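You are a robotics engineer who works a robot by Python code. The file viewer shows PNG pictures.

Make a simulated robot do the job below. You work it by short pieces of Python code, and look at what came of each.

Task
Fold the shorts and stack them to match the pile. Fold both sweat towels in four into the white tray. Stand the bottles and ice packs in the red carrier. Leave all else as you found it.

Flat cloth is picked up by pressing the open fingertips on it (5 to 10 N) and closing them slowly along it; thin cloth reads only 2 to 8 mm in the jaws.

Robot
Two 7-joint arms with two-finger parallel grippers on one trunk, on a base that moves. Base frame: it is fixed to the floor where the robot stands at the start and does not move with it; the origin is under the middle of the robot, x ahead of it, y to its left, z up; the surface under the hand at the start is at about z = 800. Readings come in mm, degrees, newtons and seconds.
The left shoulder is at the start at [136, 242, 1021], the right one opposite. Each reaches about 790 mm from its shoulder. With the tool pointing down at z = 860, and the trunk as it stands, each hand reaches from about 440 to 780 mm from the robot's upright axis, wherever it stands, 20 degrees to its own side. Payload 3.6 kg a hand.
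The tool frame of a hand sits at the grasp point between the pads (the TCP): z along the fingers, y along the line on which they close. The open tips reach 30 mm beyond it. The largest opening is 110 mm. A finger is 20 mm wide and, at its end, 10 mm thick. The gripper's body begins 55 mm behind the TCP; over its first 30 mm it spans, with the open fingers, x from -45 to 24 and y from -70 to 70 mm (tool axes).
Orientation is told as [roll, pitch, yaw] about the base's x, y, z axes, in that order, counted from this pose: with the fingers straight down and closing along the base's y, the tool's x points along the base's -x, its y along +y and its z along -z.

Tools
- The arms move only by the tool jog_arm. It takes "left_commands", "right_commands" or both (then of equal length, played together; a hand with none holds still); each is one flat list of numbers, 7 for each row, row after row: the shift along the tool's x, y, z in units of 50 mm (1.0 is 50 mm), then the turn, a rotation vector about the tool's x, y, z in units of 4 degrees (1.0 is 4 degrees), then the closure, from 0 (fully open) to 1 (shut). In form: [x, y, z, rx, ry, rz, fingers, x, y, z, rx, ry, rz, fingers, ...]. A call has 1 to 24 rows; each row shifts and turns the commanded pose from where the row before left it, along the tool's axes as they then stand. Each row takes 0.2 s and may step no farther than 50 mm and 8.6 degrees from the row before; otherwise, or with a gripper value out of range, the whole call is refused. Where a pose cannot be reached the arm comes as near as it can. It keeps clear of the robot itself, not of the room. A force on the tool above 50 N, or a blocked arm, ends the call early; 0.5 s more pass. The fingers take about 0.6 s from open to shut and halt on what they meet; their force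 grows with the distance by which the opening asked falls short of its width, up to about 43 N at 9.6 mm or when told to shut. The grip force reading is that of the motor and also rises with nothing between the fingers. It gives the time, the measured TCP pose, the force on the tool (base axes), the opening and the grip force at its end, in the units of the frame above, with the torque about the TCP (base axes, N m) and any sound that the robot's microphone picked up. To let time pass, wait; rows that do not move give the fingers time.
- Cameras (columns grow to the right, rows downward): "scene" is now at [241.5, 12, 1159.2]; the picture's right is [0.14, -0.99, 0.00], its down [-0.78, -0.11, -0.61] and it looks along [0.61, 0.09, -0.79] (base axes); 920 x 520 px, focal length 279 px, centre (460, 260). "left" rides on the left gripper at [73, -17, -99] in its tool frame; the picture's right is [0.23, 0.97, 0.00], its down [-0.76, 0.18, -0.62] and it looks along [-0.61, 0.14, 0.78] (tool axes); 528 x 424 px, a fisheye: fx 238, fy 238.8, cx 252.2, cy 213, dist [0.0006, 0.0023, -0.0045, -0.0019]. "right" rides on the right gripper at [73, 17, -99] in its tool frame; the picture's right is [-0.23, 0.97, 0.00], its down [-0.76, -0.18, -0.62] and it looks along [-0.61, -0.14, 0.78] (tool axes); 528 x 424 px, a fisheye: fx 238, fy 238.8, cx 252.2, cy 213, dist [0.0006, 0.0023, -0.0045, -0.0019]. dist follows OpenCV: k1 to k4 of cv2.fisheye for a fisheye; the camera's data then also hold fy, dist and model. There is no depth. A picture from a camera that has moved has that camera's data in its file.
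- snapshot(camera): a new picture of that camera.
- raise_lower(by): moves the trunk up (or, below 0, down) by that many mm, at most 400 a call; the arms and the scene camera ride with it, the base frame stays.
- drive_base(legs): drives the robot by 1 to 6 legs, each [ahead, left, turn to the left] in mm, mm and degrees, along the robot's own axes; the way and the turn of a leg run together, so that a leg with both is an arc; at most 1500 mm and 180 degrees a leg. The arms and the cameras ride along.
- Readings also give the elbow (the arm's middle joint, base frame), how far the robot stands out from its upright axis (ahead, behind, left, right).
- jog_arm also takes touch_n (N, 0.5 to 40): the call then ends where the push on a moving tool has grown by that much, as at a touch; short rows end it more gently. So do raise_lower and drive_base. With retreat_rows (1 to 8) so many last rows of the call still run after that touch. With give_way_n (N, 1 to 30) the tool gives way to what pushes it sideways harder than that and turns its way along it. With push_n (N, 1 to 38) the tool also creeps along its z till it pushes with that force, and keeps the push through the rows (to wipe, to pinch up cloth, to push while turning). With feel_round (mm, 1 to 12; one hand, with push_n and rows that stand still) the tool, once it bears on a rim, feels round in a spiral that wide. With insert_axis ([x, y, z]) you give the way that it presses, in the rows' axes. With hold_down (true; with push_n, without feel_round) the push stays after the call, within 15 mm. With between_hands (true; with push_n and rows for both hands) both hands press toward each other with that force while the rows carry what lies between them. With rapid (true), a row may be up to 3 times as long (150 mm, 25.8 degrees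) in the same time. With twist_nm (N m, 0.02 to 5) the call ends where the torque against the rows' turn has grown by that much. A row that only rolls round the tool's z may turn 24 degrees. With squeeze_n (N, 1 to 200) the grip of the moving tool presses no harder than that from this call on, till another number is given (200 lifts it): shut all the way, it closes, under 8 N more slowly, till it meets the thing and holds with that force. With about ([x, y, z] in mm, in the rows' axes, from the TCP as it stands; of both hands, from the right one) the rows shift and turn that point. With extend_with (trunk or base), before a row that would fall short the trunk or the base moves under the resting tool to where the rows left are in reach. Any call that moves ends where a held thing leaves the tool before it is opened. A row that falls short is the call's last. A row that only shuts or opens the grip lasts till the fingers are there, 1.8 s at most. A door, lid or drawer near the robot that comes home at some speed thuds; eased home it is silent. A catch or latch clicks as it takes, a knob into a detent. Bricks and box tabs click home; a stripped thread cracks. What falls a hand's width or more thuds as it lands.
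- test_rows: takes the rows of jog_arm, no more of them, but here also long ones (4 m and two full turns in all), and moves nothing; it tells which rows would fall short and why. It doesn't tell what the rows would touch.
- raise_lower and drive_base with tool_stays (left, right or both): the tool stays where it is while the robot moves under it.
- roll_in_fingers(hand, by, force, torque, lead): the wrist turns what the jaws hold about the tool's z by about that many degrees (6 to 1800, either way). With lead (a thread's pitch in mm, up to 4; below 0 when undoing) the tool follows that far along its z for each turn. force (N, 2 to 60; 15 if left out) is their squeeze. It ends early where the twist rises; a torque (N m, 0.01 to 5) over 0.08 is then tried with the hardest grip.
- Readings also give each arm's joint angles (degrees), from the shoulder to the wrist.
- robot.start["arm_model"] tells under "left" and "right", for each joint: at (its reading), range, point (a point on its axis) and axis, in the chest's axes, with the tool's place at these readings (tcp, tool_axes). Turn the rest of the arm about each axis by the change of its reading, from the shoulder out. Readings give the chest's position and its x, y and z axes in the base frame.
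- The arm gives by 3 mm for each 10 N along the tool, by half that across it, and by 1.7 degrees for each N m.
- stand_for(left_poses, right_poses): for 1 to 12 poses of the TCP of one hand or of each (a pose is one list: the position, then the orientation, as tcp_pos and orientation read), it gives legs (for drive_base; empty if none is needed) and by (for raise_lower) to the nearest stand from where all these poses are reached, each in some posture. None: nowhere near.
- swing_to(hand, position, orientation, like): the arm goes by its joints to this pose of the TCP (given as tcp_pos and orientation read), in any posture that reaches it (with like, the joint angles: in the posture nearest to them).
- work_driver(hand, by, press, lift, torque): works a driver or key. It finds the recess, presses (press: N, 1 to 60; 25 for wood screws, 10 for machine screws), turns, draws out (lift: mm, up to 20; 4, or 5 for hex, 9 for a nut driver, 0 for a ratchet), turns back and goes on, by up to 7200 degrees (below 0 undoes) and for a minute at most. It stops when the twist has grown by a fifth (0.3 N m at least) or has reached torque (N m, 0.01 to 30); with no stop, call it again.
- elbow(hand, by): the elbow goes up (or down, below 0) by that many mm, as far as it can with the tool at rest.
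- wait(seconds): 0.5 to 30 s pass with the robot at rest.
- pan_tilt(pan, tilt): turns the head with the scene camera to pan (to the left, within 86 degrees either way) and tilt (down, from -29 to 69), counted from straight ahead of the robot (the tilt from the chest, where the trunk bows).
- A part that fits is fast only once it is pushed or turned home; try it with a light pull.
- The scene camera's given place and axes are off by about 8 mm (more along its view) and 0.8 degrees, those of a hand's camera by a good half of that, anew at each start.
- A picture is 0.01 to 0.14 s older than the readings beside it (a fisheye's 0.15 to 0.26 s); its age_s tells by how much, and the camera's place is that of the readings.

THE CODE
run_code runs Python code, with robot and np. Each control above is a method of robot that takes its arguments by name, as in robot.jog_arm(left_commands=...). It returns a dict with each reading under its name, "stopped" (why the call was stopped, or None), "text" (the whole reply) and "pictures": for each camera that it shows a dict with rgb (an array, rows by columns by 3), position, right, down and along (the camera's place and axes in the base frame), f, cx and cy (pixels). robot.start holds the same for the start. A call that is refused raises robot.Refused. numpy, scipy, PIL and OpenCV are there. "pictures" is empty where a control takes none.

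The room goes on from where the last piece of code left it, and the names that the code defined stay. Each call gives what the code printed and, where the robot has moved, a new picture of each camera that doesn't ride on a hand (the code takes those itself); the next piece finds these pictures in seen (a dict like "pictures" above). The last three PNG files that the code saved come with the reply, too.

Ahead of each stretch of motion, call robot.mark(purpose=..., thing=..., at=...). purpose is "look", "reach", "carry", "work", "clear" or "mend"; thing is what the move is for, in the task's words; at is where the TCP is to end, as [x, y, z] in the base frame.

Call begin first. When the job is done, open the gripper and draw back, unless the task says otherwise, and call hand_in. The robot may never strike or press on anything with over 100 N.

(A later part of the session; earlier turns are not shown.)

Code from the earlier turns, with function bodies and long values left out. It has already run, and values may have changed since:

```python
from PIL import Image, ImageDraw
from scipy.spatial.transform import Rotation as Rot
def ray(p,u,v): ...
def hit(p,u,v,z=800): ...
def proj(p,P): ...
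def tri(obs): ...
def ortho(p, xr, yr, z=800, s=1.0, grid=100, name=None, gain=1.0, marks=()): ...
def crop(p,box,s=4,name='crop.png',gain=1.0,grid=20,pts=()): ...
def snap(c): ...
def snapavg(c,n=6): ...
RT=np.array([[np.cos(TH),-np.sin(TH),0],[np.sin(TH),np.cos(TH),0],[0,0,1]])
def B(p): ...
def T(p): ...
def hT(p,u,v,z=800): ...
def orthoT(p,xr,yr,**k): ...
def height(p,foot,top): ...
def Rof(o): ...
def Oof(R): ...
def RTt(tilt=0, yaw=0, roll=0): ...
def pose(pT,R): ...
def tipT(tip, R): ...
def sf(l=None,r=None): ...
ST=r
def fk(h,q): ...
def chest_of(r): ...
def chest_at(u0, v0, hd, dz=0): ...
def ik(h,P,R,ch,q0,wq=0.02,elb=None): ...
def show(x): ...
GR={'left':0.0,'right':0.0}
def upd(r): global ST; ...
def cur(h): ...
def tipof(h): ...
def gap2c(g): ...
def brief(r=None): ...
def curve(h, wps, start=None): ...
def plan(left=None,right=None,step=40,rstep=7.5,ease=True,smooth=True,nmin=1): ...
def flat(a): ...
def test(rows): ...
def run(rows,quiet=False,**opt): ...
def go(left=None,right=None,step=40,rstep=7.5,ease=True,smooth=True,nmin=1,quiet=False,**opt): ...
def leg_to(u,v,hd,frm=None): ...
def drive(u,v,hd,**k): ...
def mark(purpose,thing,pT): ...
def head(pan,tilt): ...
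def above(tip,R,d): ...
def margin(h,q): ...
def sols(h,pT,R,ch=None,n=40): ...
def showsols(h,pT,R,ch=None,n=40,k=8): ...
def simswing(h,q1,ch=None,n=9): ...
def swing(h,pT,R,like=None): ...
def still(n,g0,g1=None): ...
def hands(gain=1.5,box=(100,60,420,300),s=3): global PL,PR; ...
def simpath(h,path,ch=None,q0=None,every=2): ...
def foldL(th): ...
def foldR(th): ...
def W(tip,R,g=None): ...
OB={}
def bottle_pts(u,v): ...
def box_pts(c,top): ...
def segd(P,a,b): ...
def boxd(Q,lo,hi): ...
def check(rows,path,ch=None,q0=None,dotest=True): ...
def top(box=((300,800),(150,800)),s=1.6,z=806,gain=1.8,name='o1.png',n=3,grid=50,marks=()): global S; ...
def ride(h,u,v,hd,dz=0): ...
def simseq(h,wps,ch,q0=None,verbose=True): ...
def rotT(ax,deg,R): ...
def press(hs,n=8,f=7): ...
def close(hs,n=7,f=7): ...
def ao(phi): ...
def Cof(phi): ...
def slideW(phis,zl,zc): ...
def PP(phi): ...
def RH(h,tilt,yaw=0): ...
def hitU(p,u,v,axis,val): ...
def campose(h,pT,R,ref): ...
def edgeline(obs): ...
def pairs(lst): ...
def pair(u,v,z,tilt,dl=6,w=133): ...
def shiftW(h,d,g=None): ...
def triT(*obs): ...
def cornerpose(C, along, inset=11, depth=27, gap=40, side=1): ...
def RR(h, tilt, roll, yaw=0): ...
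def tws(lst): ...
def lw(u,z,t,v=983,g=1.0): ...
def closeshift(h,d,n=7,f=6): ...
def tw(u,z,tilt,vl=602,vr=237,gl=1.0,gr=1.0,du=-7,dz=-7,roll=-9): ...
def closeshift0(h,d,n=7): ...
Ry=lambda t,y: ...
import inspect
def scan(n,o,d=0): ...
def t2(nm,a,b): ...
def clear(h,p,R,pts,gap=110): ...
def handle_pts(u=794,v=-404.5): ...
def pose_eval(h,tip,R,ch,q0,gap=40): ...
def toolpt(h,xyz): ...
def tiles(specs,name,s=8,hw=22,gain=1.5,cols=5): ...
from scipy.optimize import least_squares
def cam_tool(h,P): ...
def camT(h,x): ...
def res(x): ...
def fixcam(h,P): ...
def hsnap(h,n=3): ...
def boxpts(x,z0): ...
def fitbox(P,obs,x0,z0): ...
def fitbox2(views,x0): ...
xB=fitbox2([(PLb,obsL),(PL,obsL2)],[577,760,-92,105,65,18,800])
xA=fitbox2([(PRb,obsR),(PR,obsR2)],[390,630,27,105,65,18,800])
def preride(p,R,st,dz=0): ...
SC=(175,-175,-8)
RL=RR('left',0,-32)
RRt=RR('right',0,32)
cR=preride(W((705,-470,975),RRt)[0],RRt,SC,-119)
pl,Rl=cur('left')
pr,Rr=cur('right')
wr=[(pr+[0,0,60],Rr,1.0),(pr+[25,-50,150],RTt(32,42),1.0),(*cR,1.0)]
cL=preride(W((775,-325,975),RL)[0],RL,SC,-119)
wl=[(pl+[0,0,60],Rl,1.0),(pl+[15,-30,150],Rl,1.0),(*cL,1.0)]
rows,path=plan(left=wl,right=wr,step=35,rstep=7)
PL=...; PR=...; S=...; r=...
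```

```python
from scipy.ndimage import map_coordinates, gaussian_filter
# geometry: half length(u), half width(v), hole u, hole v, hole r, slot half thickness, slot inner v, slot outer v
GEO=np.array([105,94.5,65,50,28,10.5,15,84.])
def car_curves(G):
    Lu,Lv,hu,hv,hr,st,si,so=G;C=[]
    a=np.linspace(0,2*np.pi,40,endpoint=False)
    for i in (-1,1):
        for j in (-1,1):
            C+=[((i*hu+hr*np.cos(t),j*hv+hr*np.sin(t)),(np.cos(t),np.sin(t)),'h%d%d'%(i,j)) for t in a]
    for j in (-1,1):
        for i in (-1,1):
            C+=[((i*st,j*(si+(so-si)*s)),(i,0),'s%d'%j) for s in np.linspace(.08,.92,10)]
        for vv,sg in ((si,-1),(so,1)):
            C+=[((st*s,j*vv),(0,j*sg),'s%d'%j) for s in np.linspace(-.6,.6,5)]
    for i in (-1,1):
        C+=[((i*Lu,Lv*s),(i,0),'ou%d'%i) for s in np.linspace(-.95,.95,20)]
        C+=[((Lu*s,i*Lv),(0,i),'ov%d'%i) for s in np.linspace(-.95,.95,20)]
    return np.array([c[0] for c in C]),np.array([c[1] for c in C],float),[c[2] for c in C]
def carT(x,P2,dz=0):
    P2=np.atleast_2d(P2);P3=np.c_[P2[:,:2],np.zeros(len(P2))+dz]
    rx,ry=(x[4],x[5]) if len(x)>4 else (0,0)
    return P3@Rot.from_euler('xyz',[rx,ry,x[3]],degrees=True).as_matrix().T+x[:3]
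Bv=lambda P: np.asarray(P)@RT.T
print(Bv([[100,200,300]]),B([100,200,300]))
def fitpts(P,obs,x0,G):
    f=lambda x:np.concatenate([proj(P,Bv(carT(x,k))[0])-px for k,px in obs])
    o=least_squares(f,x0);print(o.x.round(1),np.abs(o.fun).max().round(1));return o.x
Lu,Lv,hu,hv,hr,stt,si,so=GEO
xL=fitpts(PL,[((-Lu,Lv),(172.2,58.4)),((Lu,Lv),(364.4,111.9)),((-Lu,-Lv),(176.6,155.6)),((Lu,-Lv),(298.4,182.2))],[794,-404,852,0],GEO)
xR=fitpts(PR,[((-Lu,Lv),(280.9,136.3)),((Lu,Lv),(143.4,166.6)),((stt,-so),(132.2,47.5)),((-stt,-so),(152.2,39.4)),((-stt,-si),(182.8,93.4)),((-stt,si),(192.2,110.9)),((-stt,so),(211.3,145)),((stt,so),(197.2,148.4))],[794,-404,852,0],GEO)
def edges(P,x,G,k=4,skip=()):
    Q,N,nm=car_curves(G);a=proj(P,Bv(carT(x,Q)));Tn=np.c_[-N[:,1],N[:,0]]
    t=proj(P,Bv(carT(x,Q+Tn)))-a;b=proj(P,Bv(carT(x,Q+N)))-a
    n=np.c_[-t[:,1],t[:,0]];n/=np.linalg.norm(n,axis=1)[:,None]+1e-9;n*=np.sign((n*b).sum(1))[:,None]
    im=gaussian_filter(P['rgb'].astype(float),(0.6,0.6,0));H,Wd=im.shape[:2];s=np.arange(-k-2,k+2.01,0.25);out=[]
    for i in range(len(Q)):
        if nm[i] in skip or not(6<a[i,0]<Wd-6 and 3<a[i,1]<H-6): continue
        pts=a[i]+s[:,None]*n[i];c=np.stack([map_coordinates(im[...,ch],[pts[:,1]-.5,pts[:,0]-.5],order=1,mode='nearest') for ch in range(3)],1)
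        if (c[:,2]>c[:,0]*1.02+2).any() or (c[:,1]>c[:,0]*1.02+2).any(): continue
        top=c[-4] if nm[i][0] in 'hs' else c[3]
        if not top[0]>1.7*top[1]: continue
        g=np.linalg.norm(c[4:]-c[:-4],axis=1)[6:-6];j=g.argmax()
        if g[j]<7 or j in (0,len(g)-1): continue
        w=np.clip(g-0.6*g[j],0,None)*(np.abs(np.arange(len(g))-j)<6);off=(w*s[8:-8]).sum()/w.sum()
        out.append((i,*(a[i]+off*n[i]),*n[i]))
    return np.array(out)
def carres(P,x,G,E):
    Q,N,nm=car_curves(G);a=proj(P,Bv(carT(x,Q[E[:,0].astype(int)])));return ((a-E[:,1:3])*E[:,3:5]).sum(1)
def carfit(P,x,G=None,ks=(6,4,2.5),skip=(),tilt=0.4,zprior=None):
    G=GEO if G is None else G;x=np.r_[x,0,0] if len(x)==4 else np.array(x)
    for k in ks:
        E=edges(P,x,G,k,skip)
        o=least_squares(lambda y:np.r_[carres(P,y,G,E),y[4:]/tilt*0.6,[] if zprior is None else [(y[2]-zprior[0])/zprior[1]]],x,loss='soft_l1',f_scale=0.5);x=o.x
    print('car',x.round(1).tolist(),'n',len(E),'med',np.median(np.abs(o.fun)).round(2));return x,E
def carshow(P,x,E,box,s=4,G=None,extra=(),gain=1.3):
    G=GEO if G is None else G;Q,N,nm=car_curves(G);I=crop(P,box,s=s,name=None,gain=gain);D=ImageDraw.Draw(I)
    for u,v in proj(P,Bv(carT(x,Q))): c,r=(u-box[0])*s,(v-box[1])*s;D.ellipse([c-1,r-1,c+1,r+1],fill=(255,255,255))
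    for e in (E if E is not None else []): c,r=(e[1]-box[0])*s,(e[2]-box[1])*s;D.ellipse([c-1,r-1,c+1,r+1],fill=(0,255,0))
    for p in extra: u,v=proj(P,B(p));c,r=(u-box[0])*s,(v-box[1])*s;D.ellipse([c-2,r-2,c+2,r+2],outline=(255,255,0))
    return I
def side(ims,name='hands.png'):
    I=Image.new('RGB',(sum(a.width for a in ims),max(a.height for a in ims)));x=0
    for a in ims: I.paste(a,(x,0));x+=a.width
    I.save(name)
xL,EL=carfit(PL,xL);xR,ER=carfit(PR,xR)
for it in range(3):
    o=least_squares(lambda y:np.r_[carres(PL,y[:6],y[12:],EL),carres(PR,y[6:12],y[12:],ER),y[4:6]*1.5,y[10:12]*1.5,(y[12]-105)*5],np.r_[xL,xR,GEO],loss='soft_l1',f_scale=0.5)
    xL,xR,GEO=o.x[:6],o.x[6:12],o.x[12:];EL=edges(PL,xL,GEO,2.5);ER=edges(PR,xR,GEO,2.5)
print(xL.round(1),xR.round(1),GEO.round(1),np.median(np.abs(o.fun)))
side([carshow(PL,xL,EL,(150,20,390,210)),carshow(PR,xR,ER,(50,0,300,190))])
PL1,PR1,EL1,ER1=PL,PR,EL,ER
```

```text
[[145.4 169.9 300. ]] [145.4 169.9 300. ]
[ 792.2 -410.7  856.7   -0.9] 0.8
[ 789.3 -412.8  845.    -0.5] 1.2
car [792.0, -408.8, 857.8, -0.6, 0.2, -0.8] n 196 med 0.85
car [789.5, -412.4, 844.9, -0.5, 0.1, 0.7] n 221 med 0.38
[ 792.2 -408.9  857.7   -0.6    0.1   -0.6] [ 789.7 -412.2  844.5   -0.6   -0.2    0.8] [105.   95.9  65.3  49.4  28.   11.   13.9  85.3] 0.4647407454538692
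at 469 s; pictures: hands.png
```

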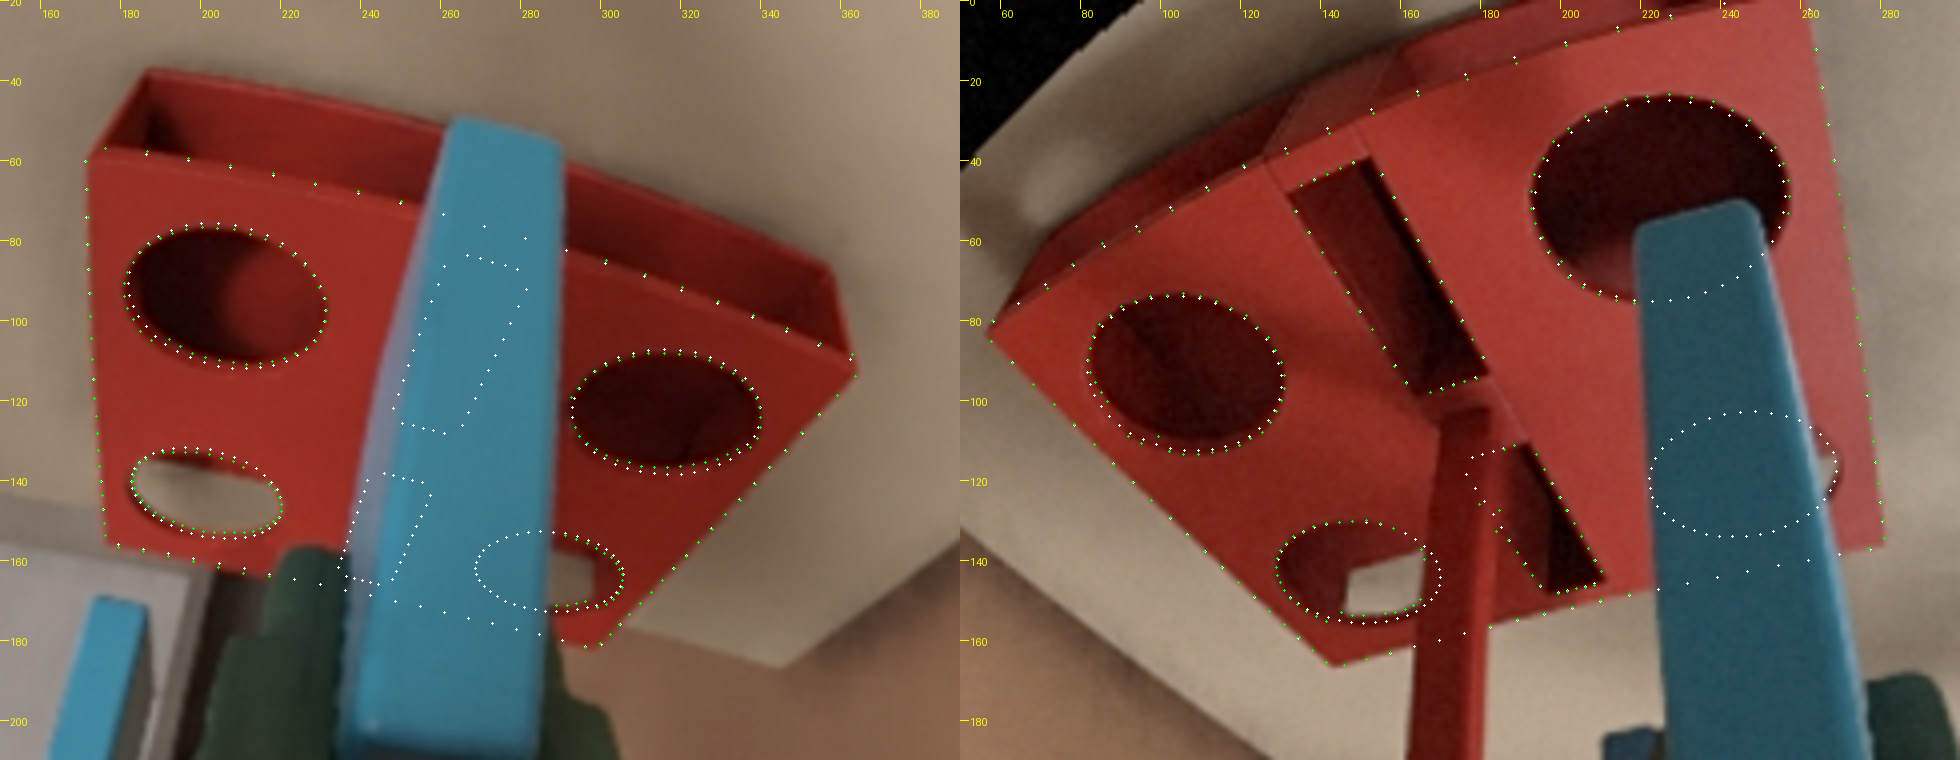

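```python
TH=3.0
def car3(P,x,G):
    Q,N,nm=car_curves(G[:8]);X=carT(x,Q);c=T(P['position']);Nw=carT(np.r_[0,0,0,x[3]],N)
    facing=((c-X)*Nw).sum(1);k=np.array([n[0] for n in nm])
    low=((k=='h')&(facing<0))|((k=='o')&(facing>0)&np.array([n[:2]=='ov' for n in nm]))
    X[low,2]-=G[8];return X
def carres(P,x,G,E):
    a=proj(P,Bv(car3(P,x,G)[E[:,0].astype(int)]));return ((a-E[:,1:3])*E[:,3:5]).sum(1)
_edges=edges
def edges2(P,x,G,k=4,skip=()):
    global carT
    Q,N,nm=car_curves(G[:8]);X=car3(P,x,G);dz=(X-carT(x,Q))[:,2];c0=carT
    carT=lambda x,P2: c0(x,P2)+np.c_[0*dz,0*dz,dz]
    try: E=_edges(P,x,G[:8],k,skip)
    finally: carT=c0
    keep=[not(nm[int(i)][:2]=='ou' and ((T(P['position'])-X[int(i)])[:2]@N[int(i)])>0) for i in E[:,0]]
    return E[keep]
edges=edges2
def carshow(P,x,E,box,s=4,G=None,extra=(),gain=1.3):
    G=GEO if G is None else G;I=crop(P,box,s=s,name=None,gain=gain);D=ImageDraw.Draw(I)
    for u,v in proj(P,Bv(car3(P,x,G))): c,r=(u-box[0])*s,(v-box[1])*s;D.ellipse([c-1,r-1,c+1,r+1],fill=(255,255,255))
    for p in extra: u,v=proj(P,B(p));c,r=(u-box[0])*s,(v-box[1])*s;D.ellipse([c-2,r-2,c+2,r+2],outline=(255,255,0))
    return I
GEO=np.r_[GEO[:8],3.0]
for it in range(4):
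    EL=edges(PL,xL,GEO,2.5);ER=edges(PR,xR,GEO,2.5)
    o=least_squares(lambda y:np.r_[carres(PL,y[:6],y[12:],EL),carres(PR,y[6:12],y[12:],ER),y[4:6]*1.5,y[10:12]*1.5,(y[12]-105)*5],np.r_[xL,xR,GEO],loss='soft_l1',f_scale=0.5,x_scale='jac')
    xL,xR,GEO=o.x[:6],o.x[6:12],o.x[12:]
print(xL.round(1),xR.round(1),GEO.round(1),np.median(np.abs(o.fun)))
EL1,ER1=EL,ER
side([carshow(PL,xL,EL,(150,20,390,210)),carshow(PR,xR,ER,(50,0,300,190))])
# pack corners in tool frame from the grasp
def intool(x,tcp,ori):
    R=Rof(ori);return {k:R.T@B(p-np.array(tcp)) for k,p in boxpts(x[:6],x[6]).items()}
HB={'left':intool(xB,(573.2,756.9,900.3),(-0.4,-32.1,-91.7-14)),'right':intool(xA,(382.8,625,895.3),(-0.1,-31.9,27-14))}
def held(h): 
    p,R=cur(h);return {k:p+T(R@v) for k,v in HB[h].items()}
for h in HB: print(h,np.mean([v for k,v in held(h).items() if k[2]==0],0).round(1),tipof(h).round(1))
crop(S,(440,125,640,235),s=9,name='a.png',gain=1.3,grid=10,pts=[B(p) for h in HB for p in held(h).values()]+[toolpt(h,(x,y,30)) for h in HB for x in (-10,10) for y in (-20,20)])
```

```text
[ 792.3 -411.3  858.1   -0.7   -0.1   -0.5] [ 789.9 -411.5  844.5   -0.5   -0.1    0.7] [105.   94.5  65.6  49.6  29.1  11.   14.3  85.8   5.3] 0.18642945569246225
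left [ 778.7 -280.9  917. ] [ 778.8 -298.5  979.3]
right [ 710.9 -461.6  909.8] [ 711.1 -446.9  979.6]
at 469 s; pictures: hands.png, a.png
```

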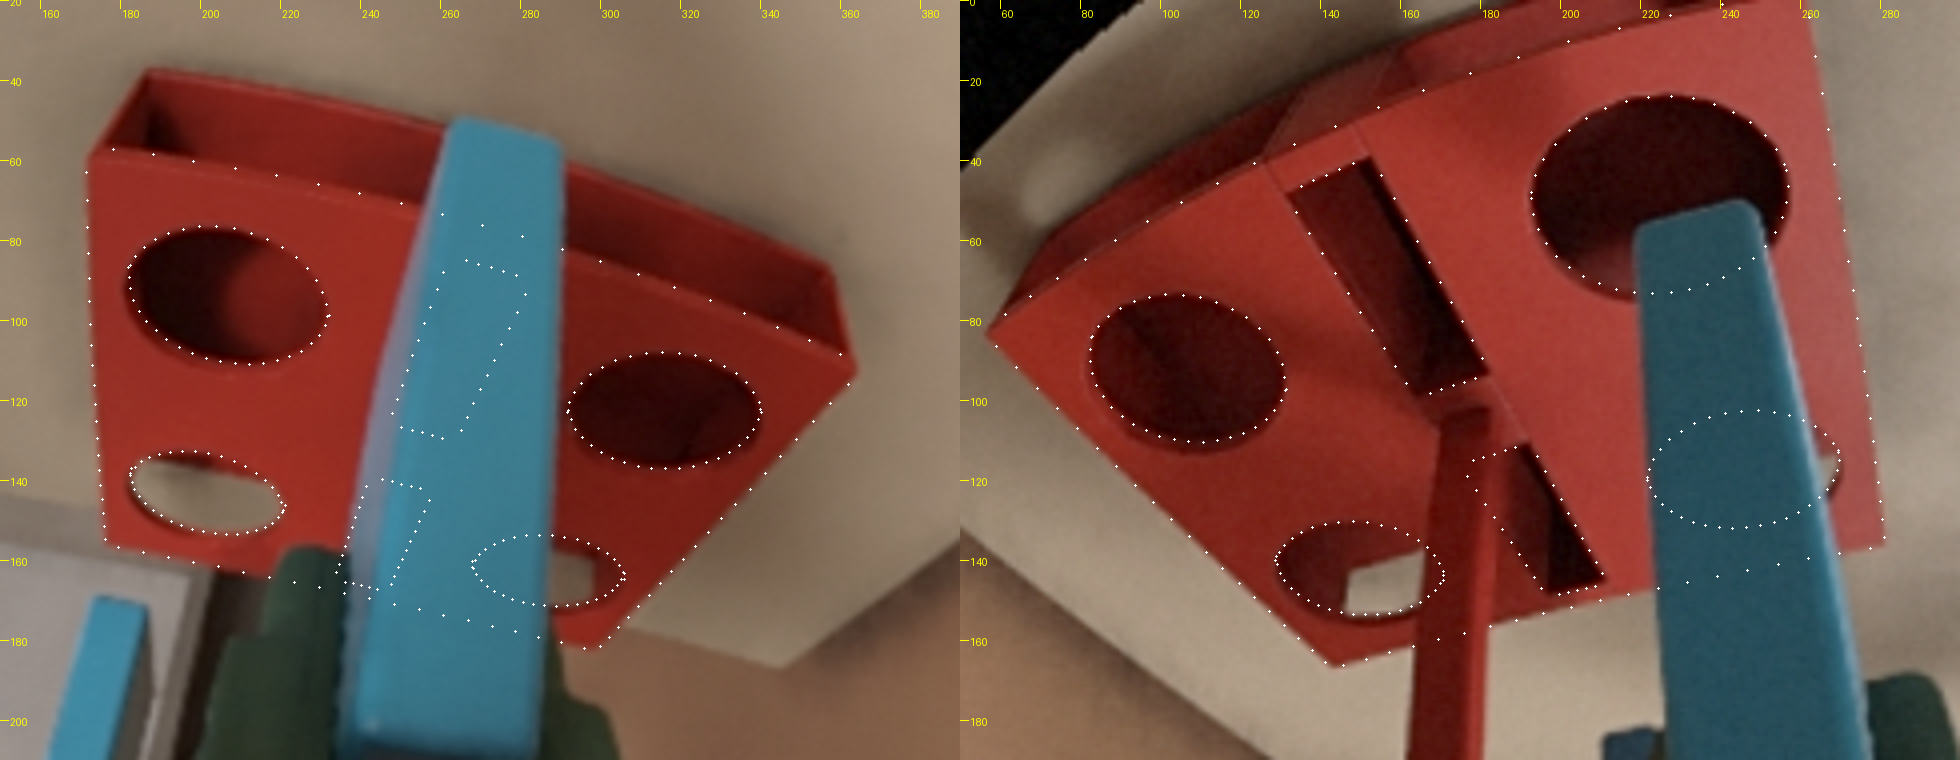

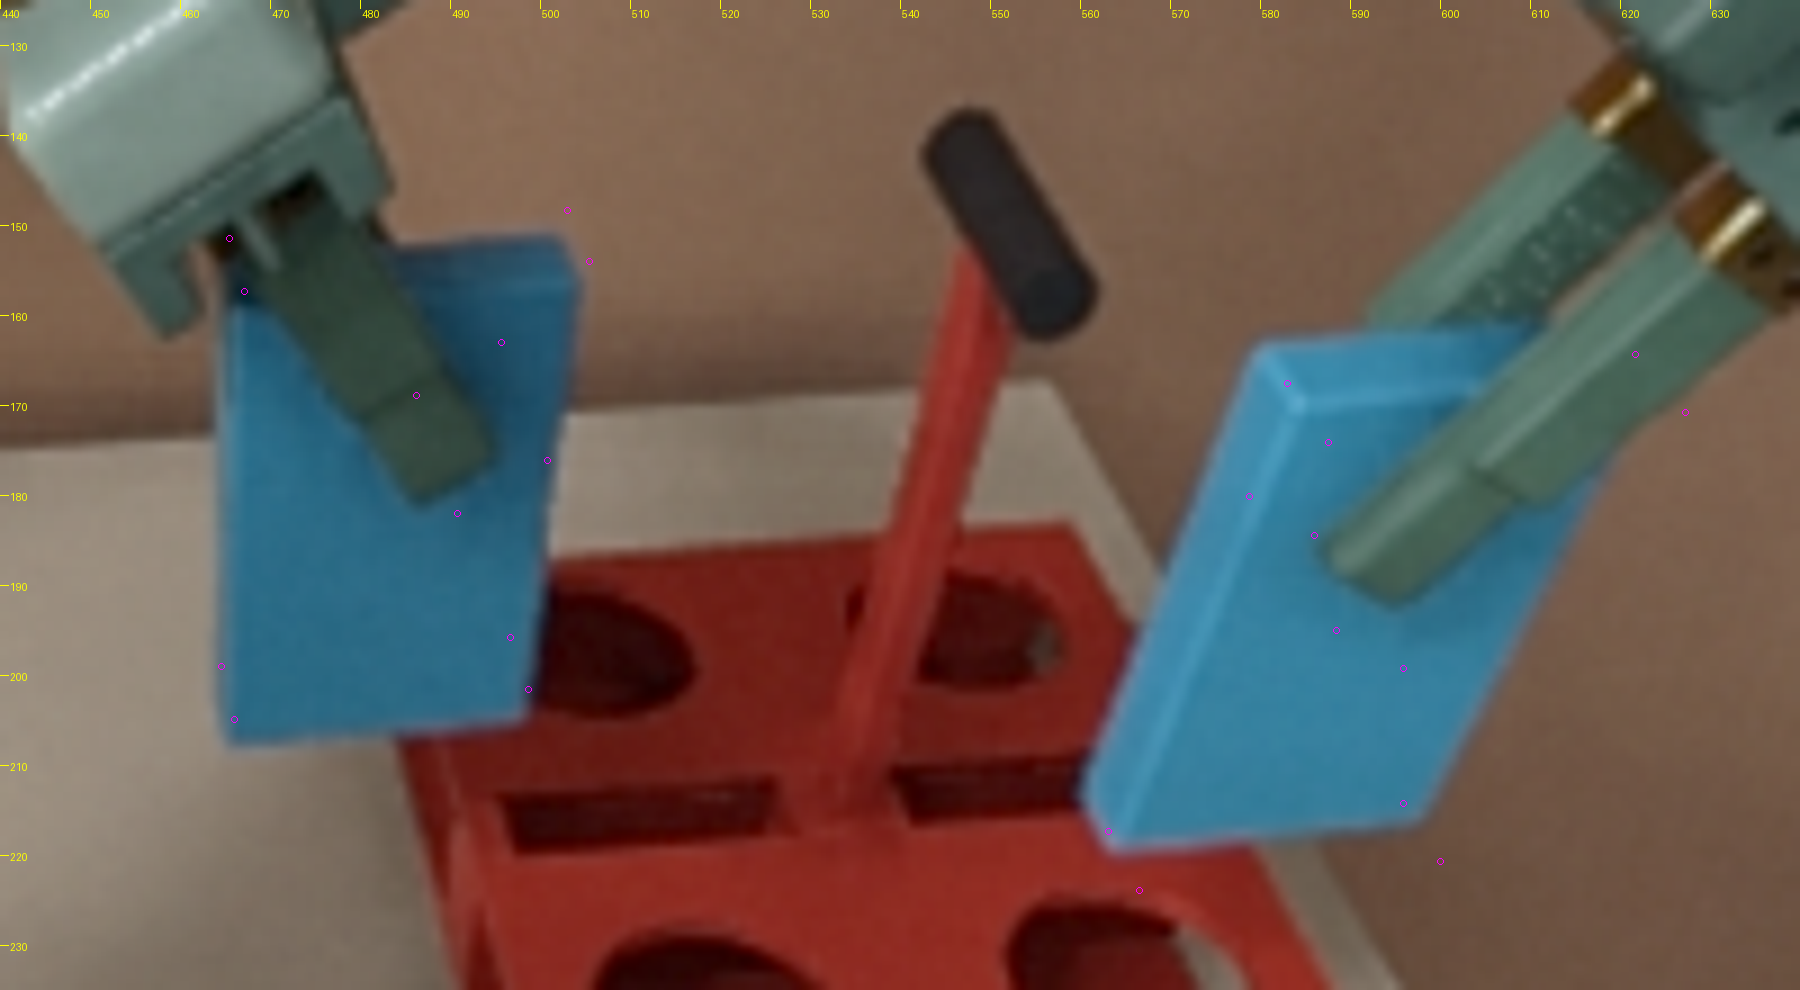

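```python
RL=RR('left',0,-32,-0.7);RRt=RR('right',0,32,-0.5)
sl=carT(xL,(0,50))[0];sr=carT(xR,(0,-50))[0];print(sl,sr)
tl=sl-[0,10,-72]+[0,0,8];tr=sr-[0,-11,-74.5]+[0,0,8];print(tl,tr)
OB['handle']=handle_pts(791,-411);OB['carrier']=box_pts([(686,-316),(896,-318),(896,-506),(686,-504)],852)
rows,path=plan(left=[W((787,-345,958),RL,1.0),W(tl,RL,1.0)],right=[W((755,-461,945),RRt,1.0),W(tr,RRt,1.0)],step=18)
if check(rows,path):
    mark('carry','ice packs',W(tl-[0,0,55],RL)[0]);run(rows,touch_n=None) if False else run(rows)
    robot.wait(seconds=0.5) if False else None
    snap('left')
    PL=hsnap('left');PR=hsnap('right');S=snapavg('scene',6)
    xL2,EL=carfit(PL,xL,ks=(4,2.5));xR2,ER=carfit(PR,xR,ks=(4,2.5))
    side([carshow(PL,xL2,EL,(180,0,370,200),s=5),carshow(PR,xR2,ER,(140,0,330,200),s=5)])
    crop(S,(480,150,600,235),s=14,name='a.png',gain=1.3,grid=10)
```

```text
[ 792.9 -361.3  858. ] [ 789.4 -461.5  844.6]
[ 792.9 -371.3  938. ] [ 789.4 -450.5  927.1]
  left n 7 clear (23, 'handle/fing', 6) ik err 0.0 margin 8 q [ 90. -15. -50.  29.  98. -92. -20.] elb [ 571.  -72. 1098.]
  right n 7 clear (23, 'handle/fing', 6) ik err 0.0 margin 23 q [  87.   27.  -57.   46.  133. -116.  -41.] elb [ 501. -570. 1081.]
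  every row is in reach
t=470.6 stop=None base=[ 176.2 -166.5] hd=-6.8 chest z=1140.4
 left: tcp[ 793.8 -355.1  962. ] tip[ 793.5 -371.   936.5] o[ -0.2 -31.9 -90.6] F[-0.3 -0.5 -1. ] gap 19.2 gf 21.2 q[ 90 -15 -50  30  98 -93 -20] el[ 571.  -72. 1097.]
 right: tcp[ 790.4 -465.8  951.1] tip[ 790.4 -449.8  925.7] o[  0.2 -32.3  89.6] F[-0.5  0.3 -0.8] gap 19.2 gf 21.2 q[  86   27  -56   46  133 -116  -41] el[ 502. -570. 1080.]
 left joints allow a turn about the tool's z of: [150.0, -190.0] | right joints allow a turn about the tool's z of: [230.0, -140.0]
car [794.5, -413.1, 854.9, -0.7, -0.1, -0.5] n 208 med 0.2
car [792.7, -410.5, 843.6, -0.3, -0.0, 1.0] n 152 med 0.17
at 471 s; pictures: scene, hands.png, a.png
```

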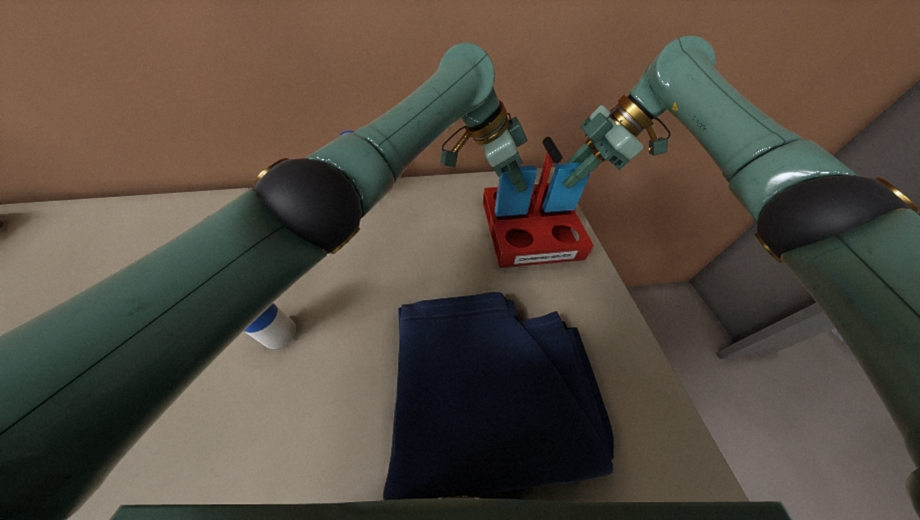

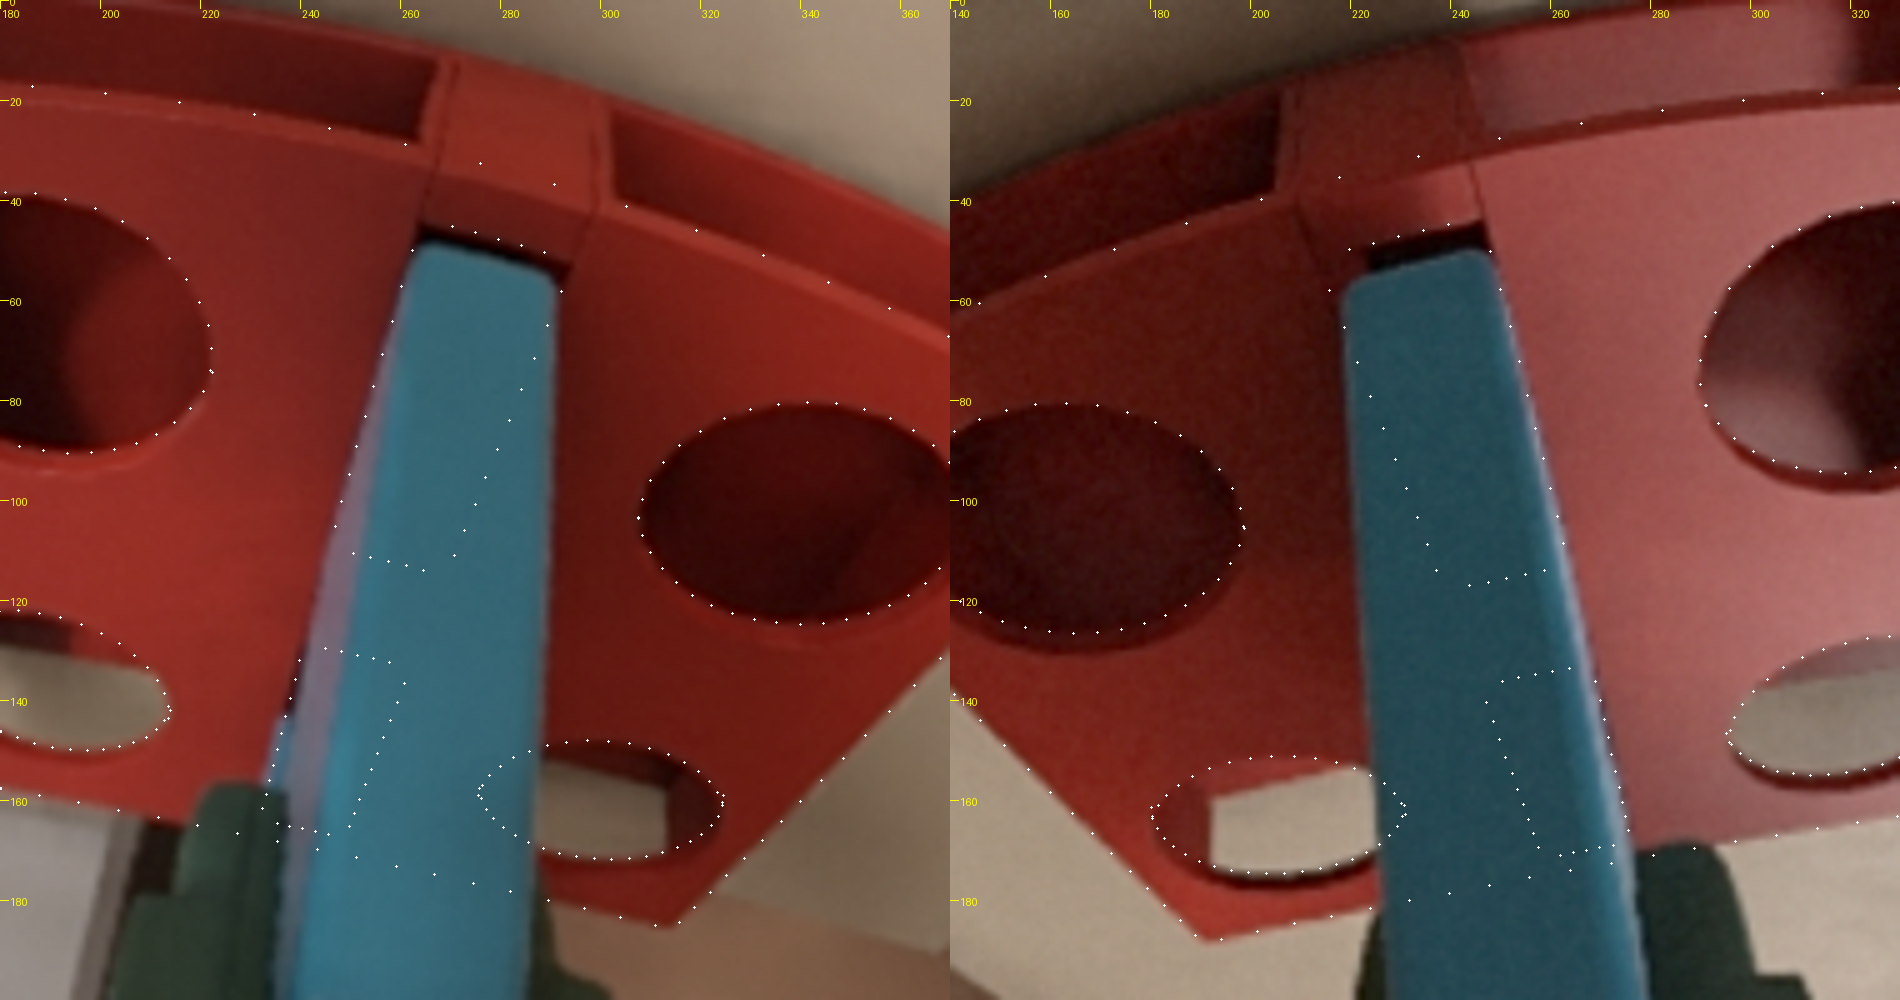

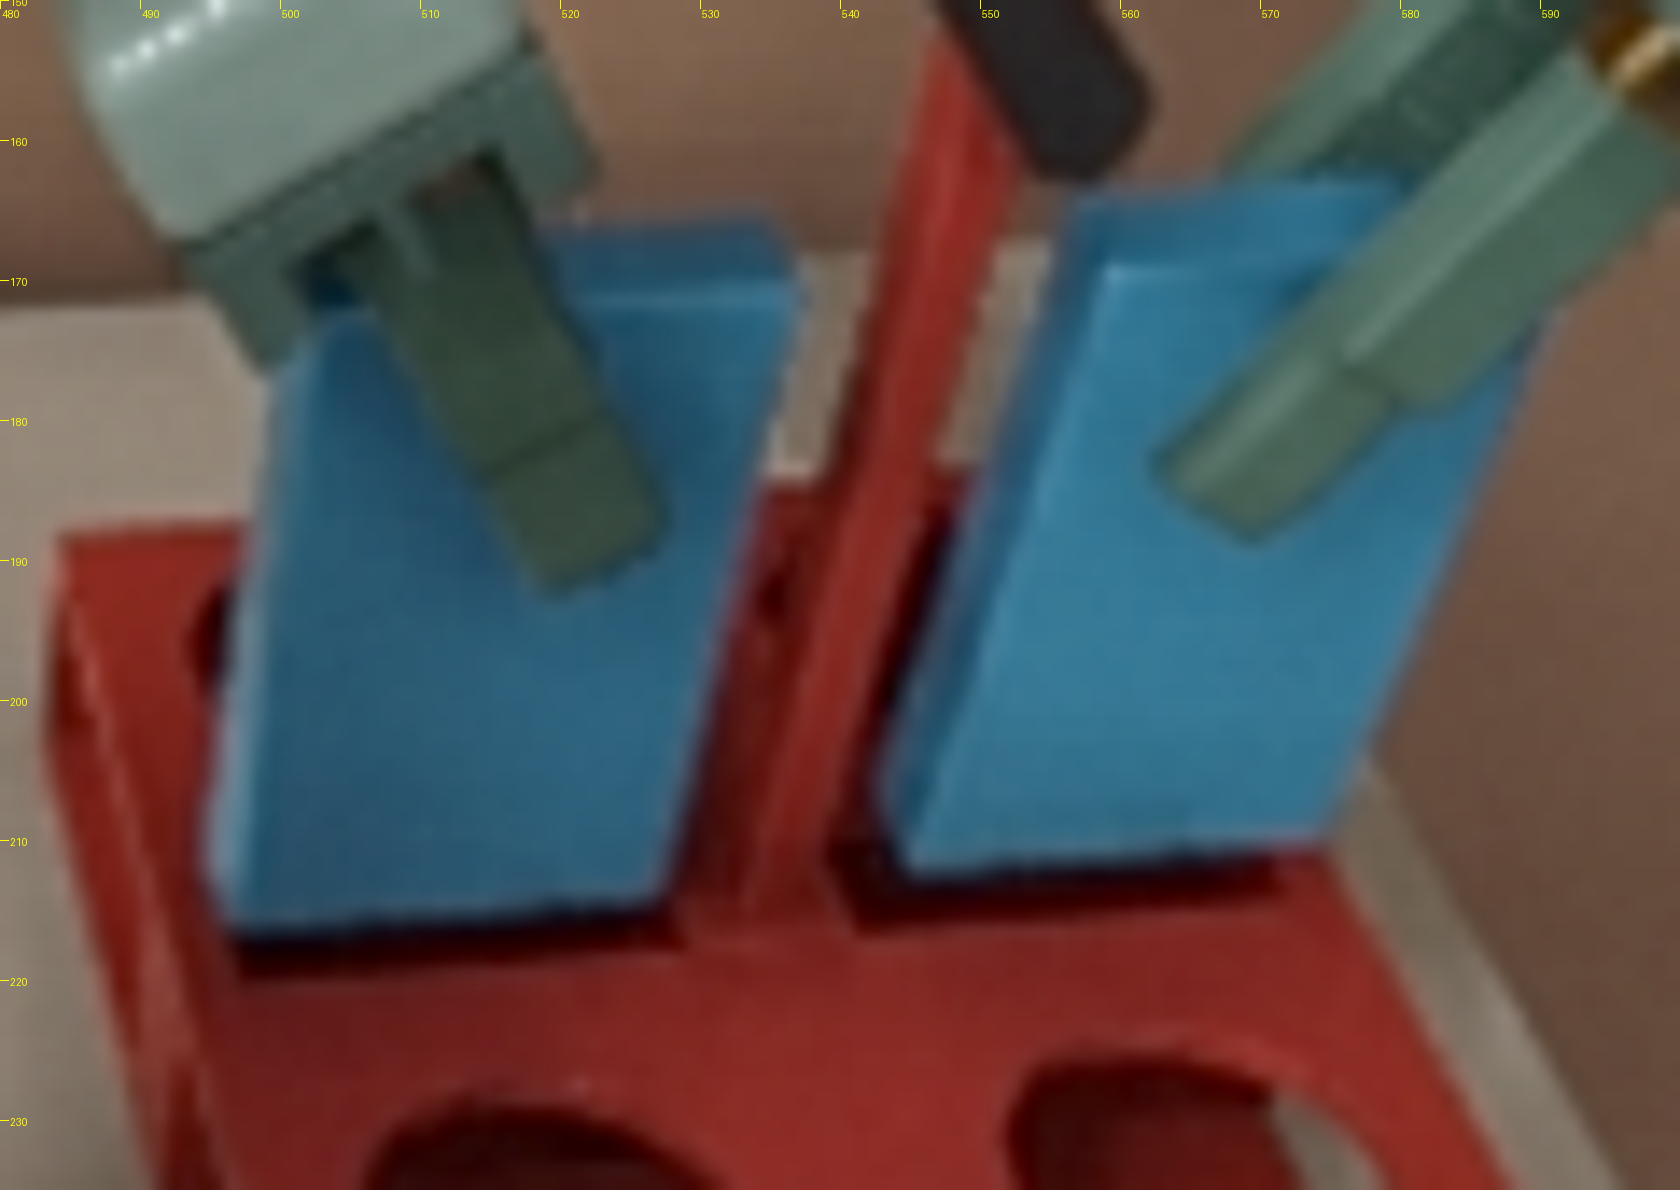

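```python
side([crop(PL,(250,30,310,75),s=15,name=None,gain=1.5,grid=5),crop(PR,(203,30,263,75),s=15,name=None,gain=1.8,grid=5)])
crop(S,(490,203,580,226),s=20,name='a.png',gain=1.8,grid=5)
for h,P,x,j in (('left',PL,xL2,1),('right',PR,xR2,-1)):
    print(h,[proj(P,Bv(carT(x,(i*GEO[5],j*GEO[7])))[0]).round(1).tolist() for i in (-1,1)])
```

```text
left [[264.3, 43.8], [294.9, 52.2]]
right [[246.3, 43.5], [213.4, 51.7]]
at 471 s; pictures: hands.png, a.png
```

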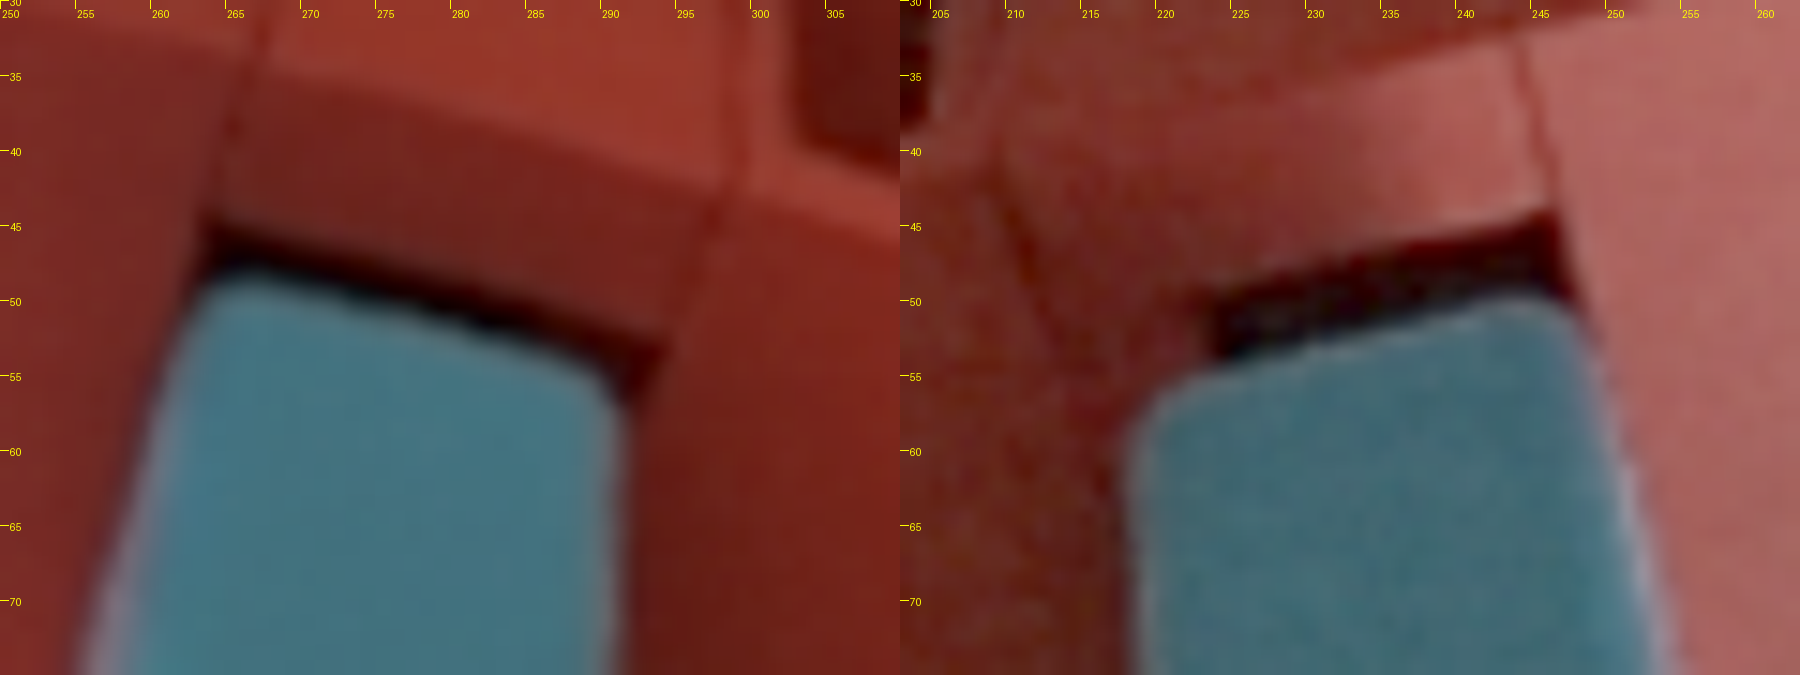

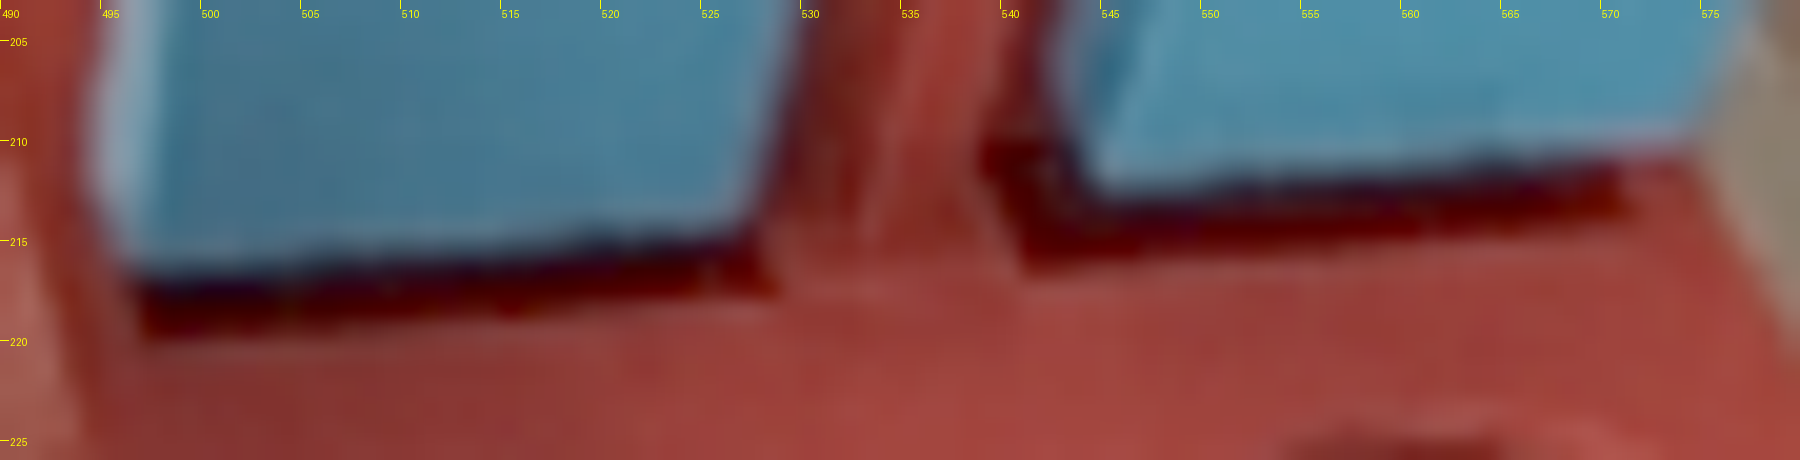

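```python
zs=852
for nm,P,x,pk,slt,spk,ssl in (('L',PL,xL2,[(264,47.2),(292,55)],[(263.8,44),(295,52.8)],[(496.2,216.8),(527.8,214.6)],[(497.2,220.2),(529.2,217.9)]),('R',PR,xR2,[(217.7,56.3),(248,48.5)],[(213.4,51.7),(246.6,43.7)],[(544.6,212.9),(575.2,210.6)],[(541.2,216.9),(572,214.4)])):
    for hgt in (6,8,10,12):
        a=np.array([hT(P,*p,x[2]+hgt) for p in pk]);b=np.array([hT(P,*p,x[2]) for p in slt])
        c=np.array([hT(S,*p,zs+hgt) for p in spk]);d=np.array([hT(S,*p,zs) for p in ssl])
        print(nm,hgt,'hand: slot-pack',(b-a).mean(0)[:2].round(1),'t',np.linalg.norm(a[0]-a[1]).round(1),np.linalg.norm(b[0]-b[1]).round(1),'| scene',(d-c).mean(0)[:2].round(1),'w',np.linalg.norm(c[0]-c[1]).round(1),np.linalg.norm(d[0]-d[1]).round(1))
```

```text
L 6 hand: slot-pack [ 1.  -0.9] t 19.6 22.5 | scene [-4.5 -2.5] w 70.1 71.3
L 8 hand: slot-pack [ 1.2 -2.1] t 19.3 22.5 | scene [-2.5 -3.3] w 69.7 71.3
L 10 hand: slot-pack [ 1.4 -3.2] t 19.1 22.5 | scene [-0.4 -4.1] w 69.4 71.3
L 12 hand: slot-pack [ 1.6 -4.4] t 18.8 22.5 | scene [ 1.7 -4.9] w 69.1 71.3
R 6 hand: slot-pack [ 1.3 -0.7] t 19.7 22.1 | scene [-5.2  7.6] w 69.6 70.3
R 8 hand: slot-pack [1.5 0.5] t 19.4 22.1 | scene [-3.1  6.3] w 69.3 70.3
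R 10 hand: slot-pack [1.7 1.7] t 19.2 22.1 | scene [-1.  5.] w 69.0 70.3
R 12 hand: slot-pack [1.9 2.9] t 18.9 22.1 | scene [1.  3.7] w 68.6 70.3
at 471 s; pictures: none, as the robot has not moved
```

```python
pl,Rl=cur('left');pr,Rr=cur('right')
dl=np.array([1.4,-4.2,0]);dr=np.array([1.9,3.8,0]);Z=np.array([0,0,1.])
rows,path=plan(left=[(pl+dl-3*Z,Rl,1.0),(pl+dl-8*Z,Rl,1.0),(pl+dl-22*Z,Rl,1.0)],right=[(pr+dr-3*Z,Rr,1.0),(pr+dr-8*Z,Rr,1.0),(pr+dr-22*Z,Rr,1.0)],step=4,ease=False)
if check(rows,path):
    r=run(rows,touch_n=4)
    print(ST['left_wrist_torque'],ST['right_wrist_torque'])
    PL=hsnap('left');PR=hsnap('right');S=snapavg('scene',3)
    side([crop(PL,(200,0,350,200),s=5,name=None,gain=1.4),crop(PR,(160,0,310,200),s=5,name=None,gain=1.4)])
    crop(S,(480,150,600,235),s=12,name='a.png',gain=1.3,grid=10)
```

```text
left n 7 clear (19, 'handle/fing', 2) ik err 0.0 margin 5 q [ 90. -18. -50.  22.  96. -89. -26.] elb [ 565.  -86. 1099.]
  right n 7 clear (19, 'handle/fing', 0) ik err 0.0 margin 32 q [  85.   26.  -56.   44.  130. -114.  -44.] elb [ 503. -563. 1070.]
  every row is in reach
t=472.3 stop=stopped in row 6 (right hand): the force on the tool changed by as much as was asked; the commanded pose now lies on the row's line, as far along as the tool got base=[ 176.3 -166.5] hd=-6.8 chest z=1140.4
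 left: tcp[ 795.2 -359.7  950.4] tip[ 794.9 -375.5  924.9] o[ -0.3 -31.9 -90.6] F[ 0.1 -0.7 -0.9] gap 19.2 gf 21.5 q[ 90 -18 -49  23  97 -90 -25] el[ 566.  -84. 1102.]
 right: tcp[ 792.3 -462.4  940. ] tip[ 792.4 -446.4  914.6] o[  0.1 -32.2  89.5] F[-0.8 -0.1  0.5] gap 19.2 gf 21.4 q[  86   26  -56   45  131 -115  -43] el[ 503. -565. 1075.]
 left joints allow a turn about the tool's z of: [150.0, -190.0] | right joints allow a turn about the tool's z of: [230.0, -140.0] | stopped in row 6 (right hand): the force on the tool changed by as much as was asked; the commanded pose now lies on the row's line, as far along as the tool got
[0.12, -0.02, -0.01] [-0.11, -0.02, -0.06]
at 472 s; pictures: scene, hands.png, a.png
```

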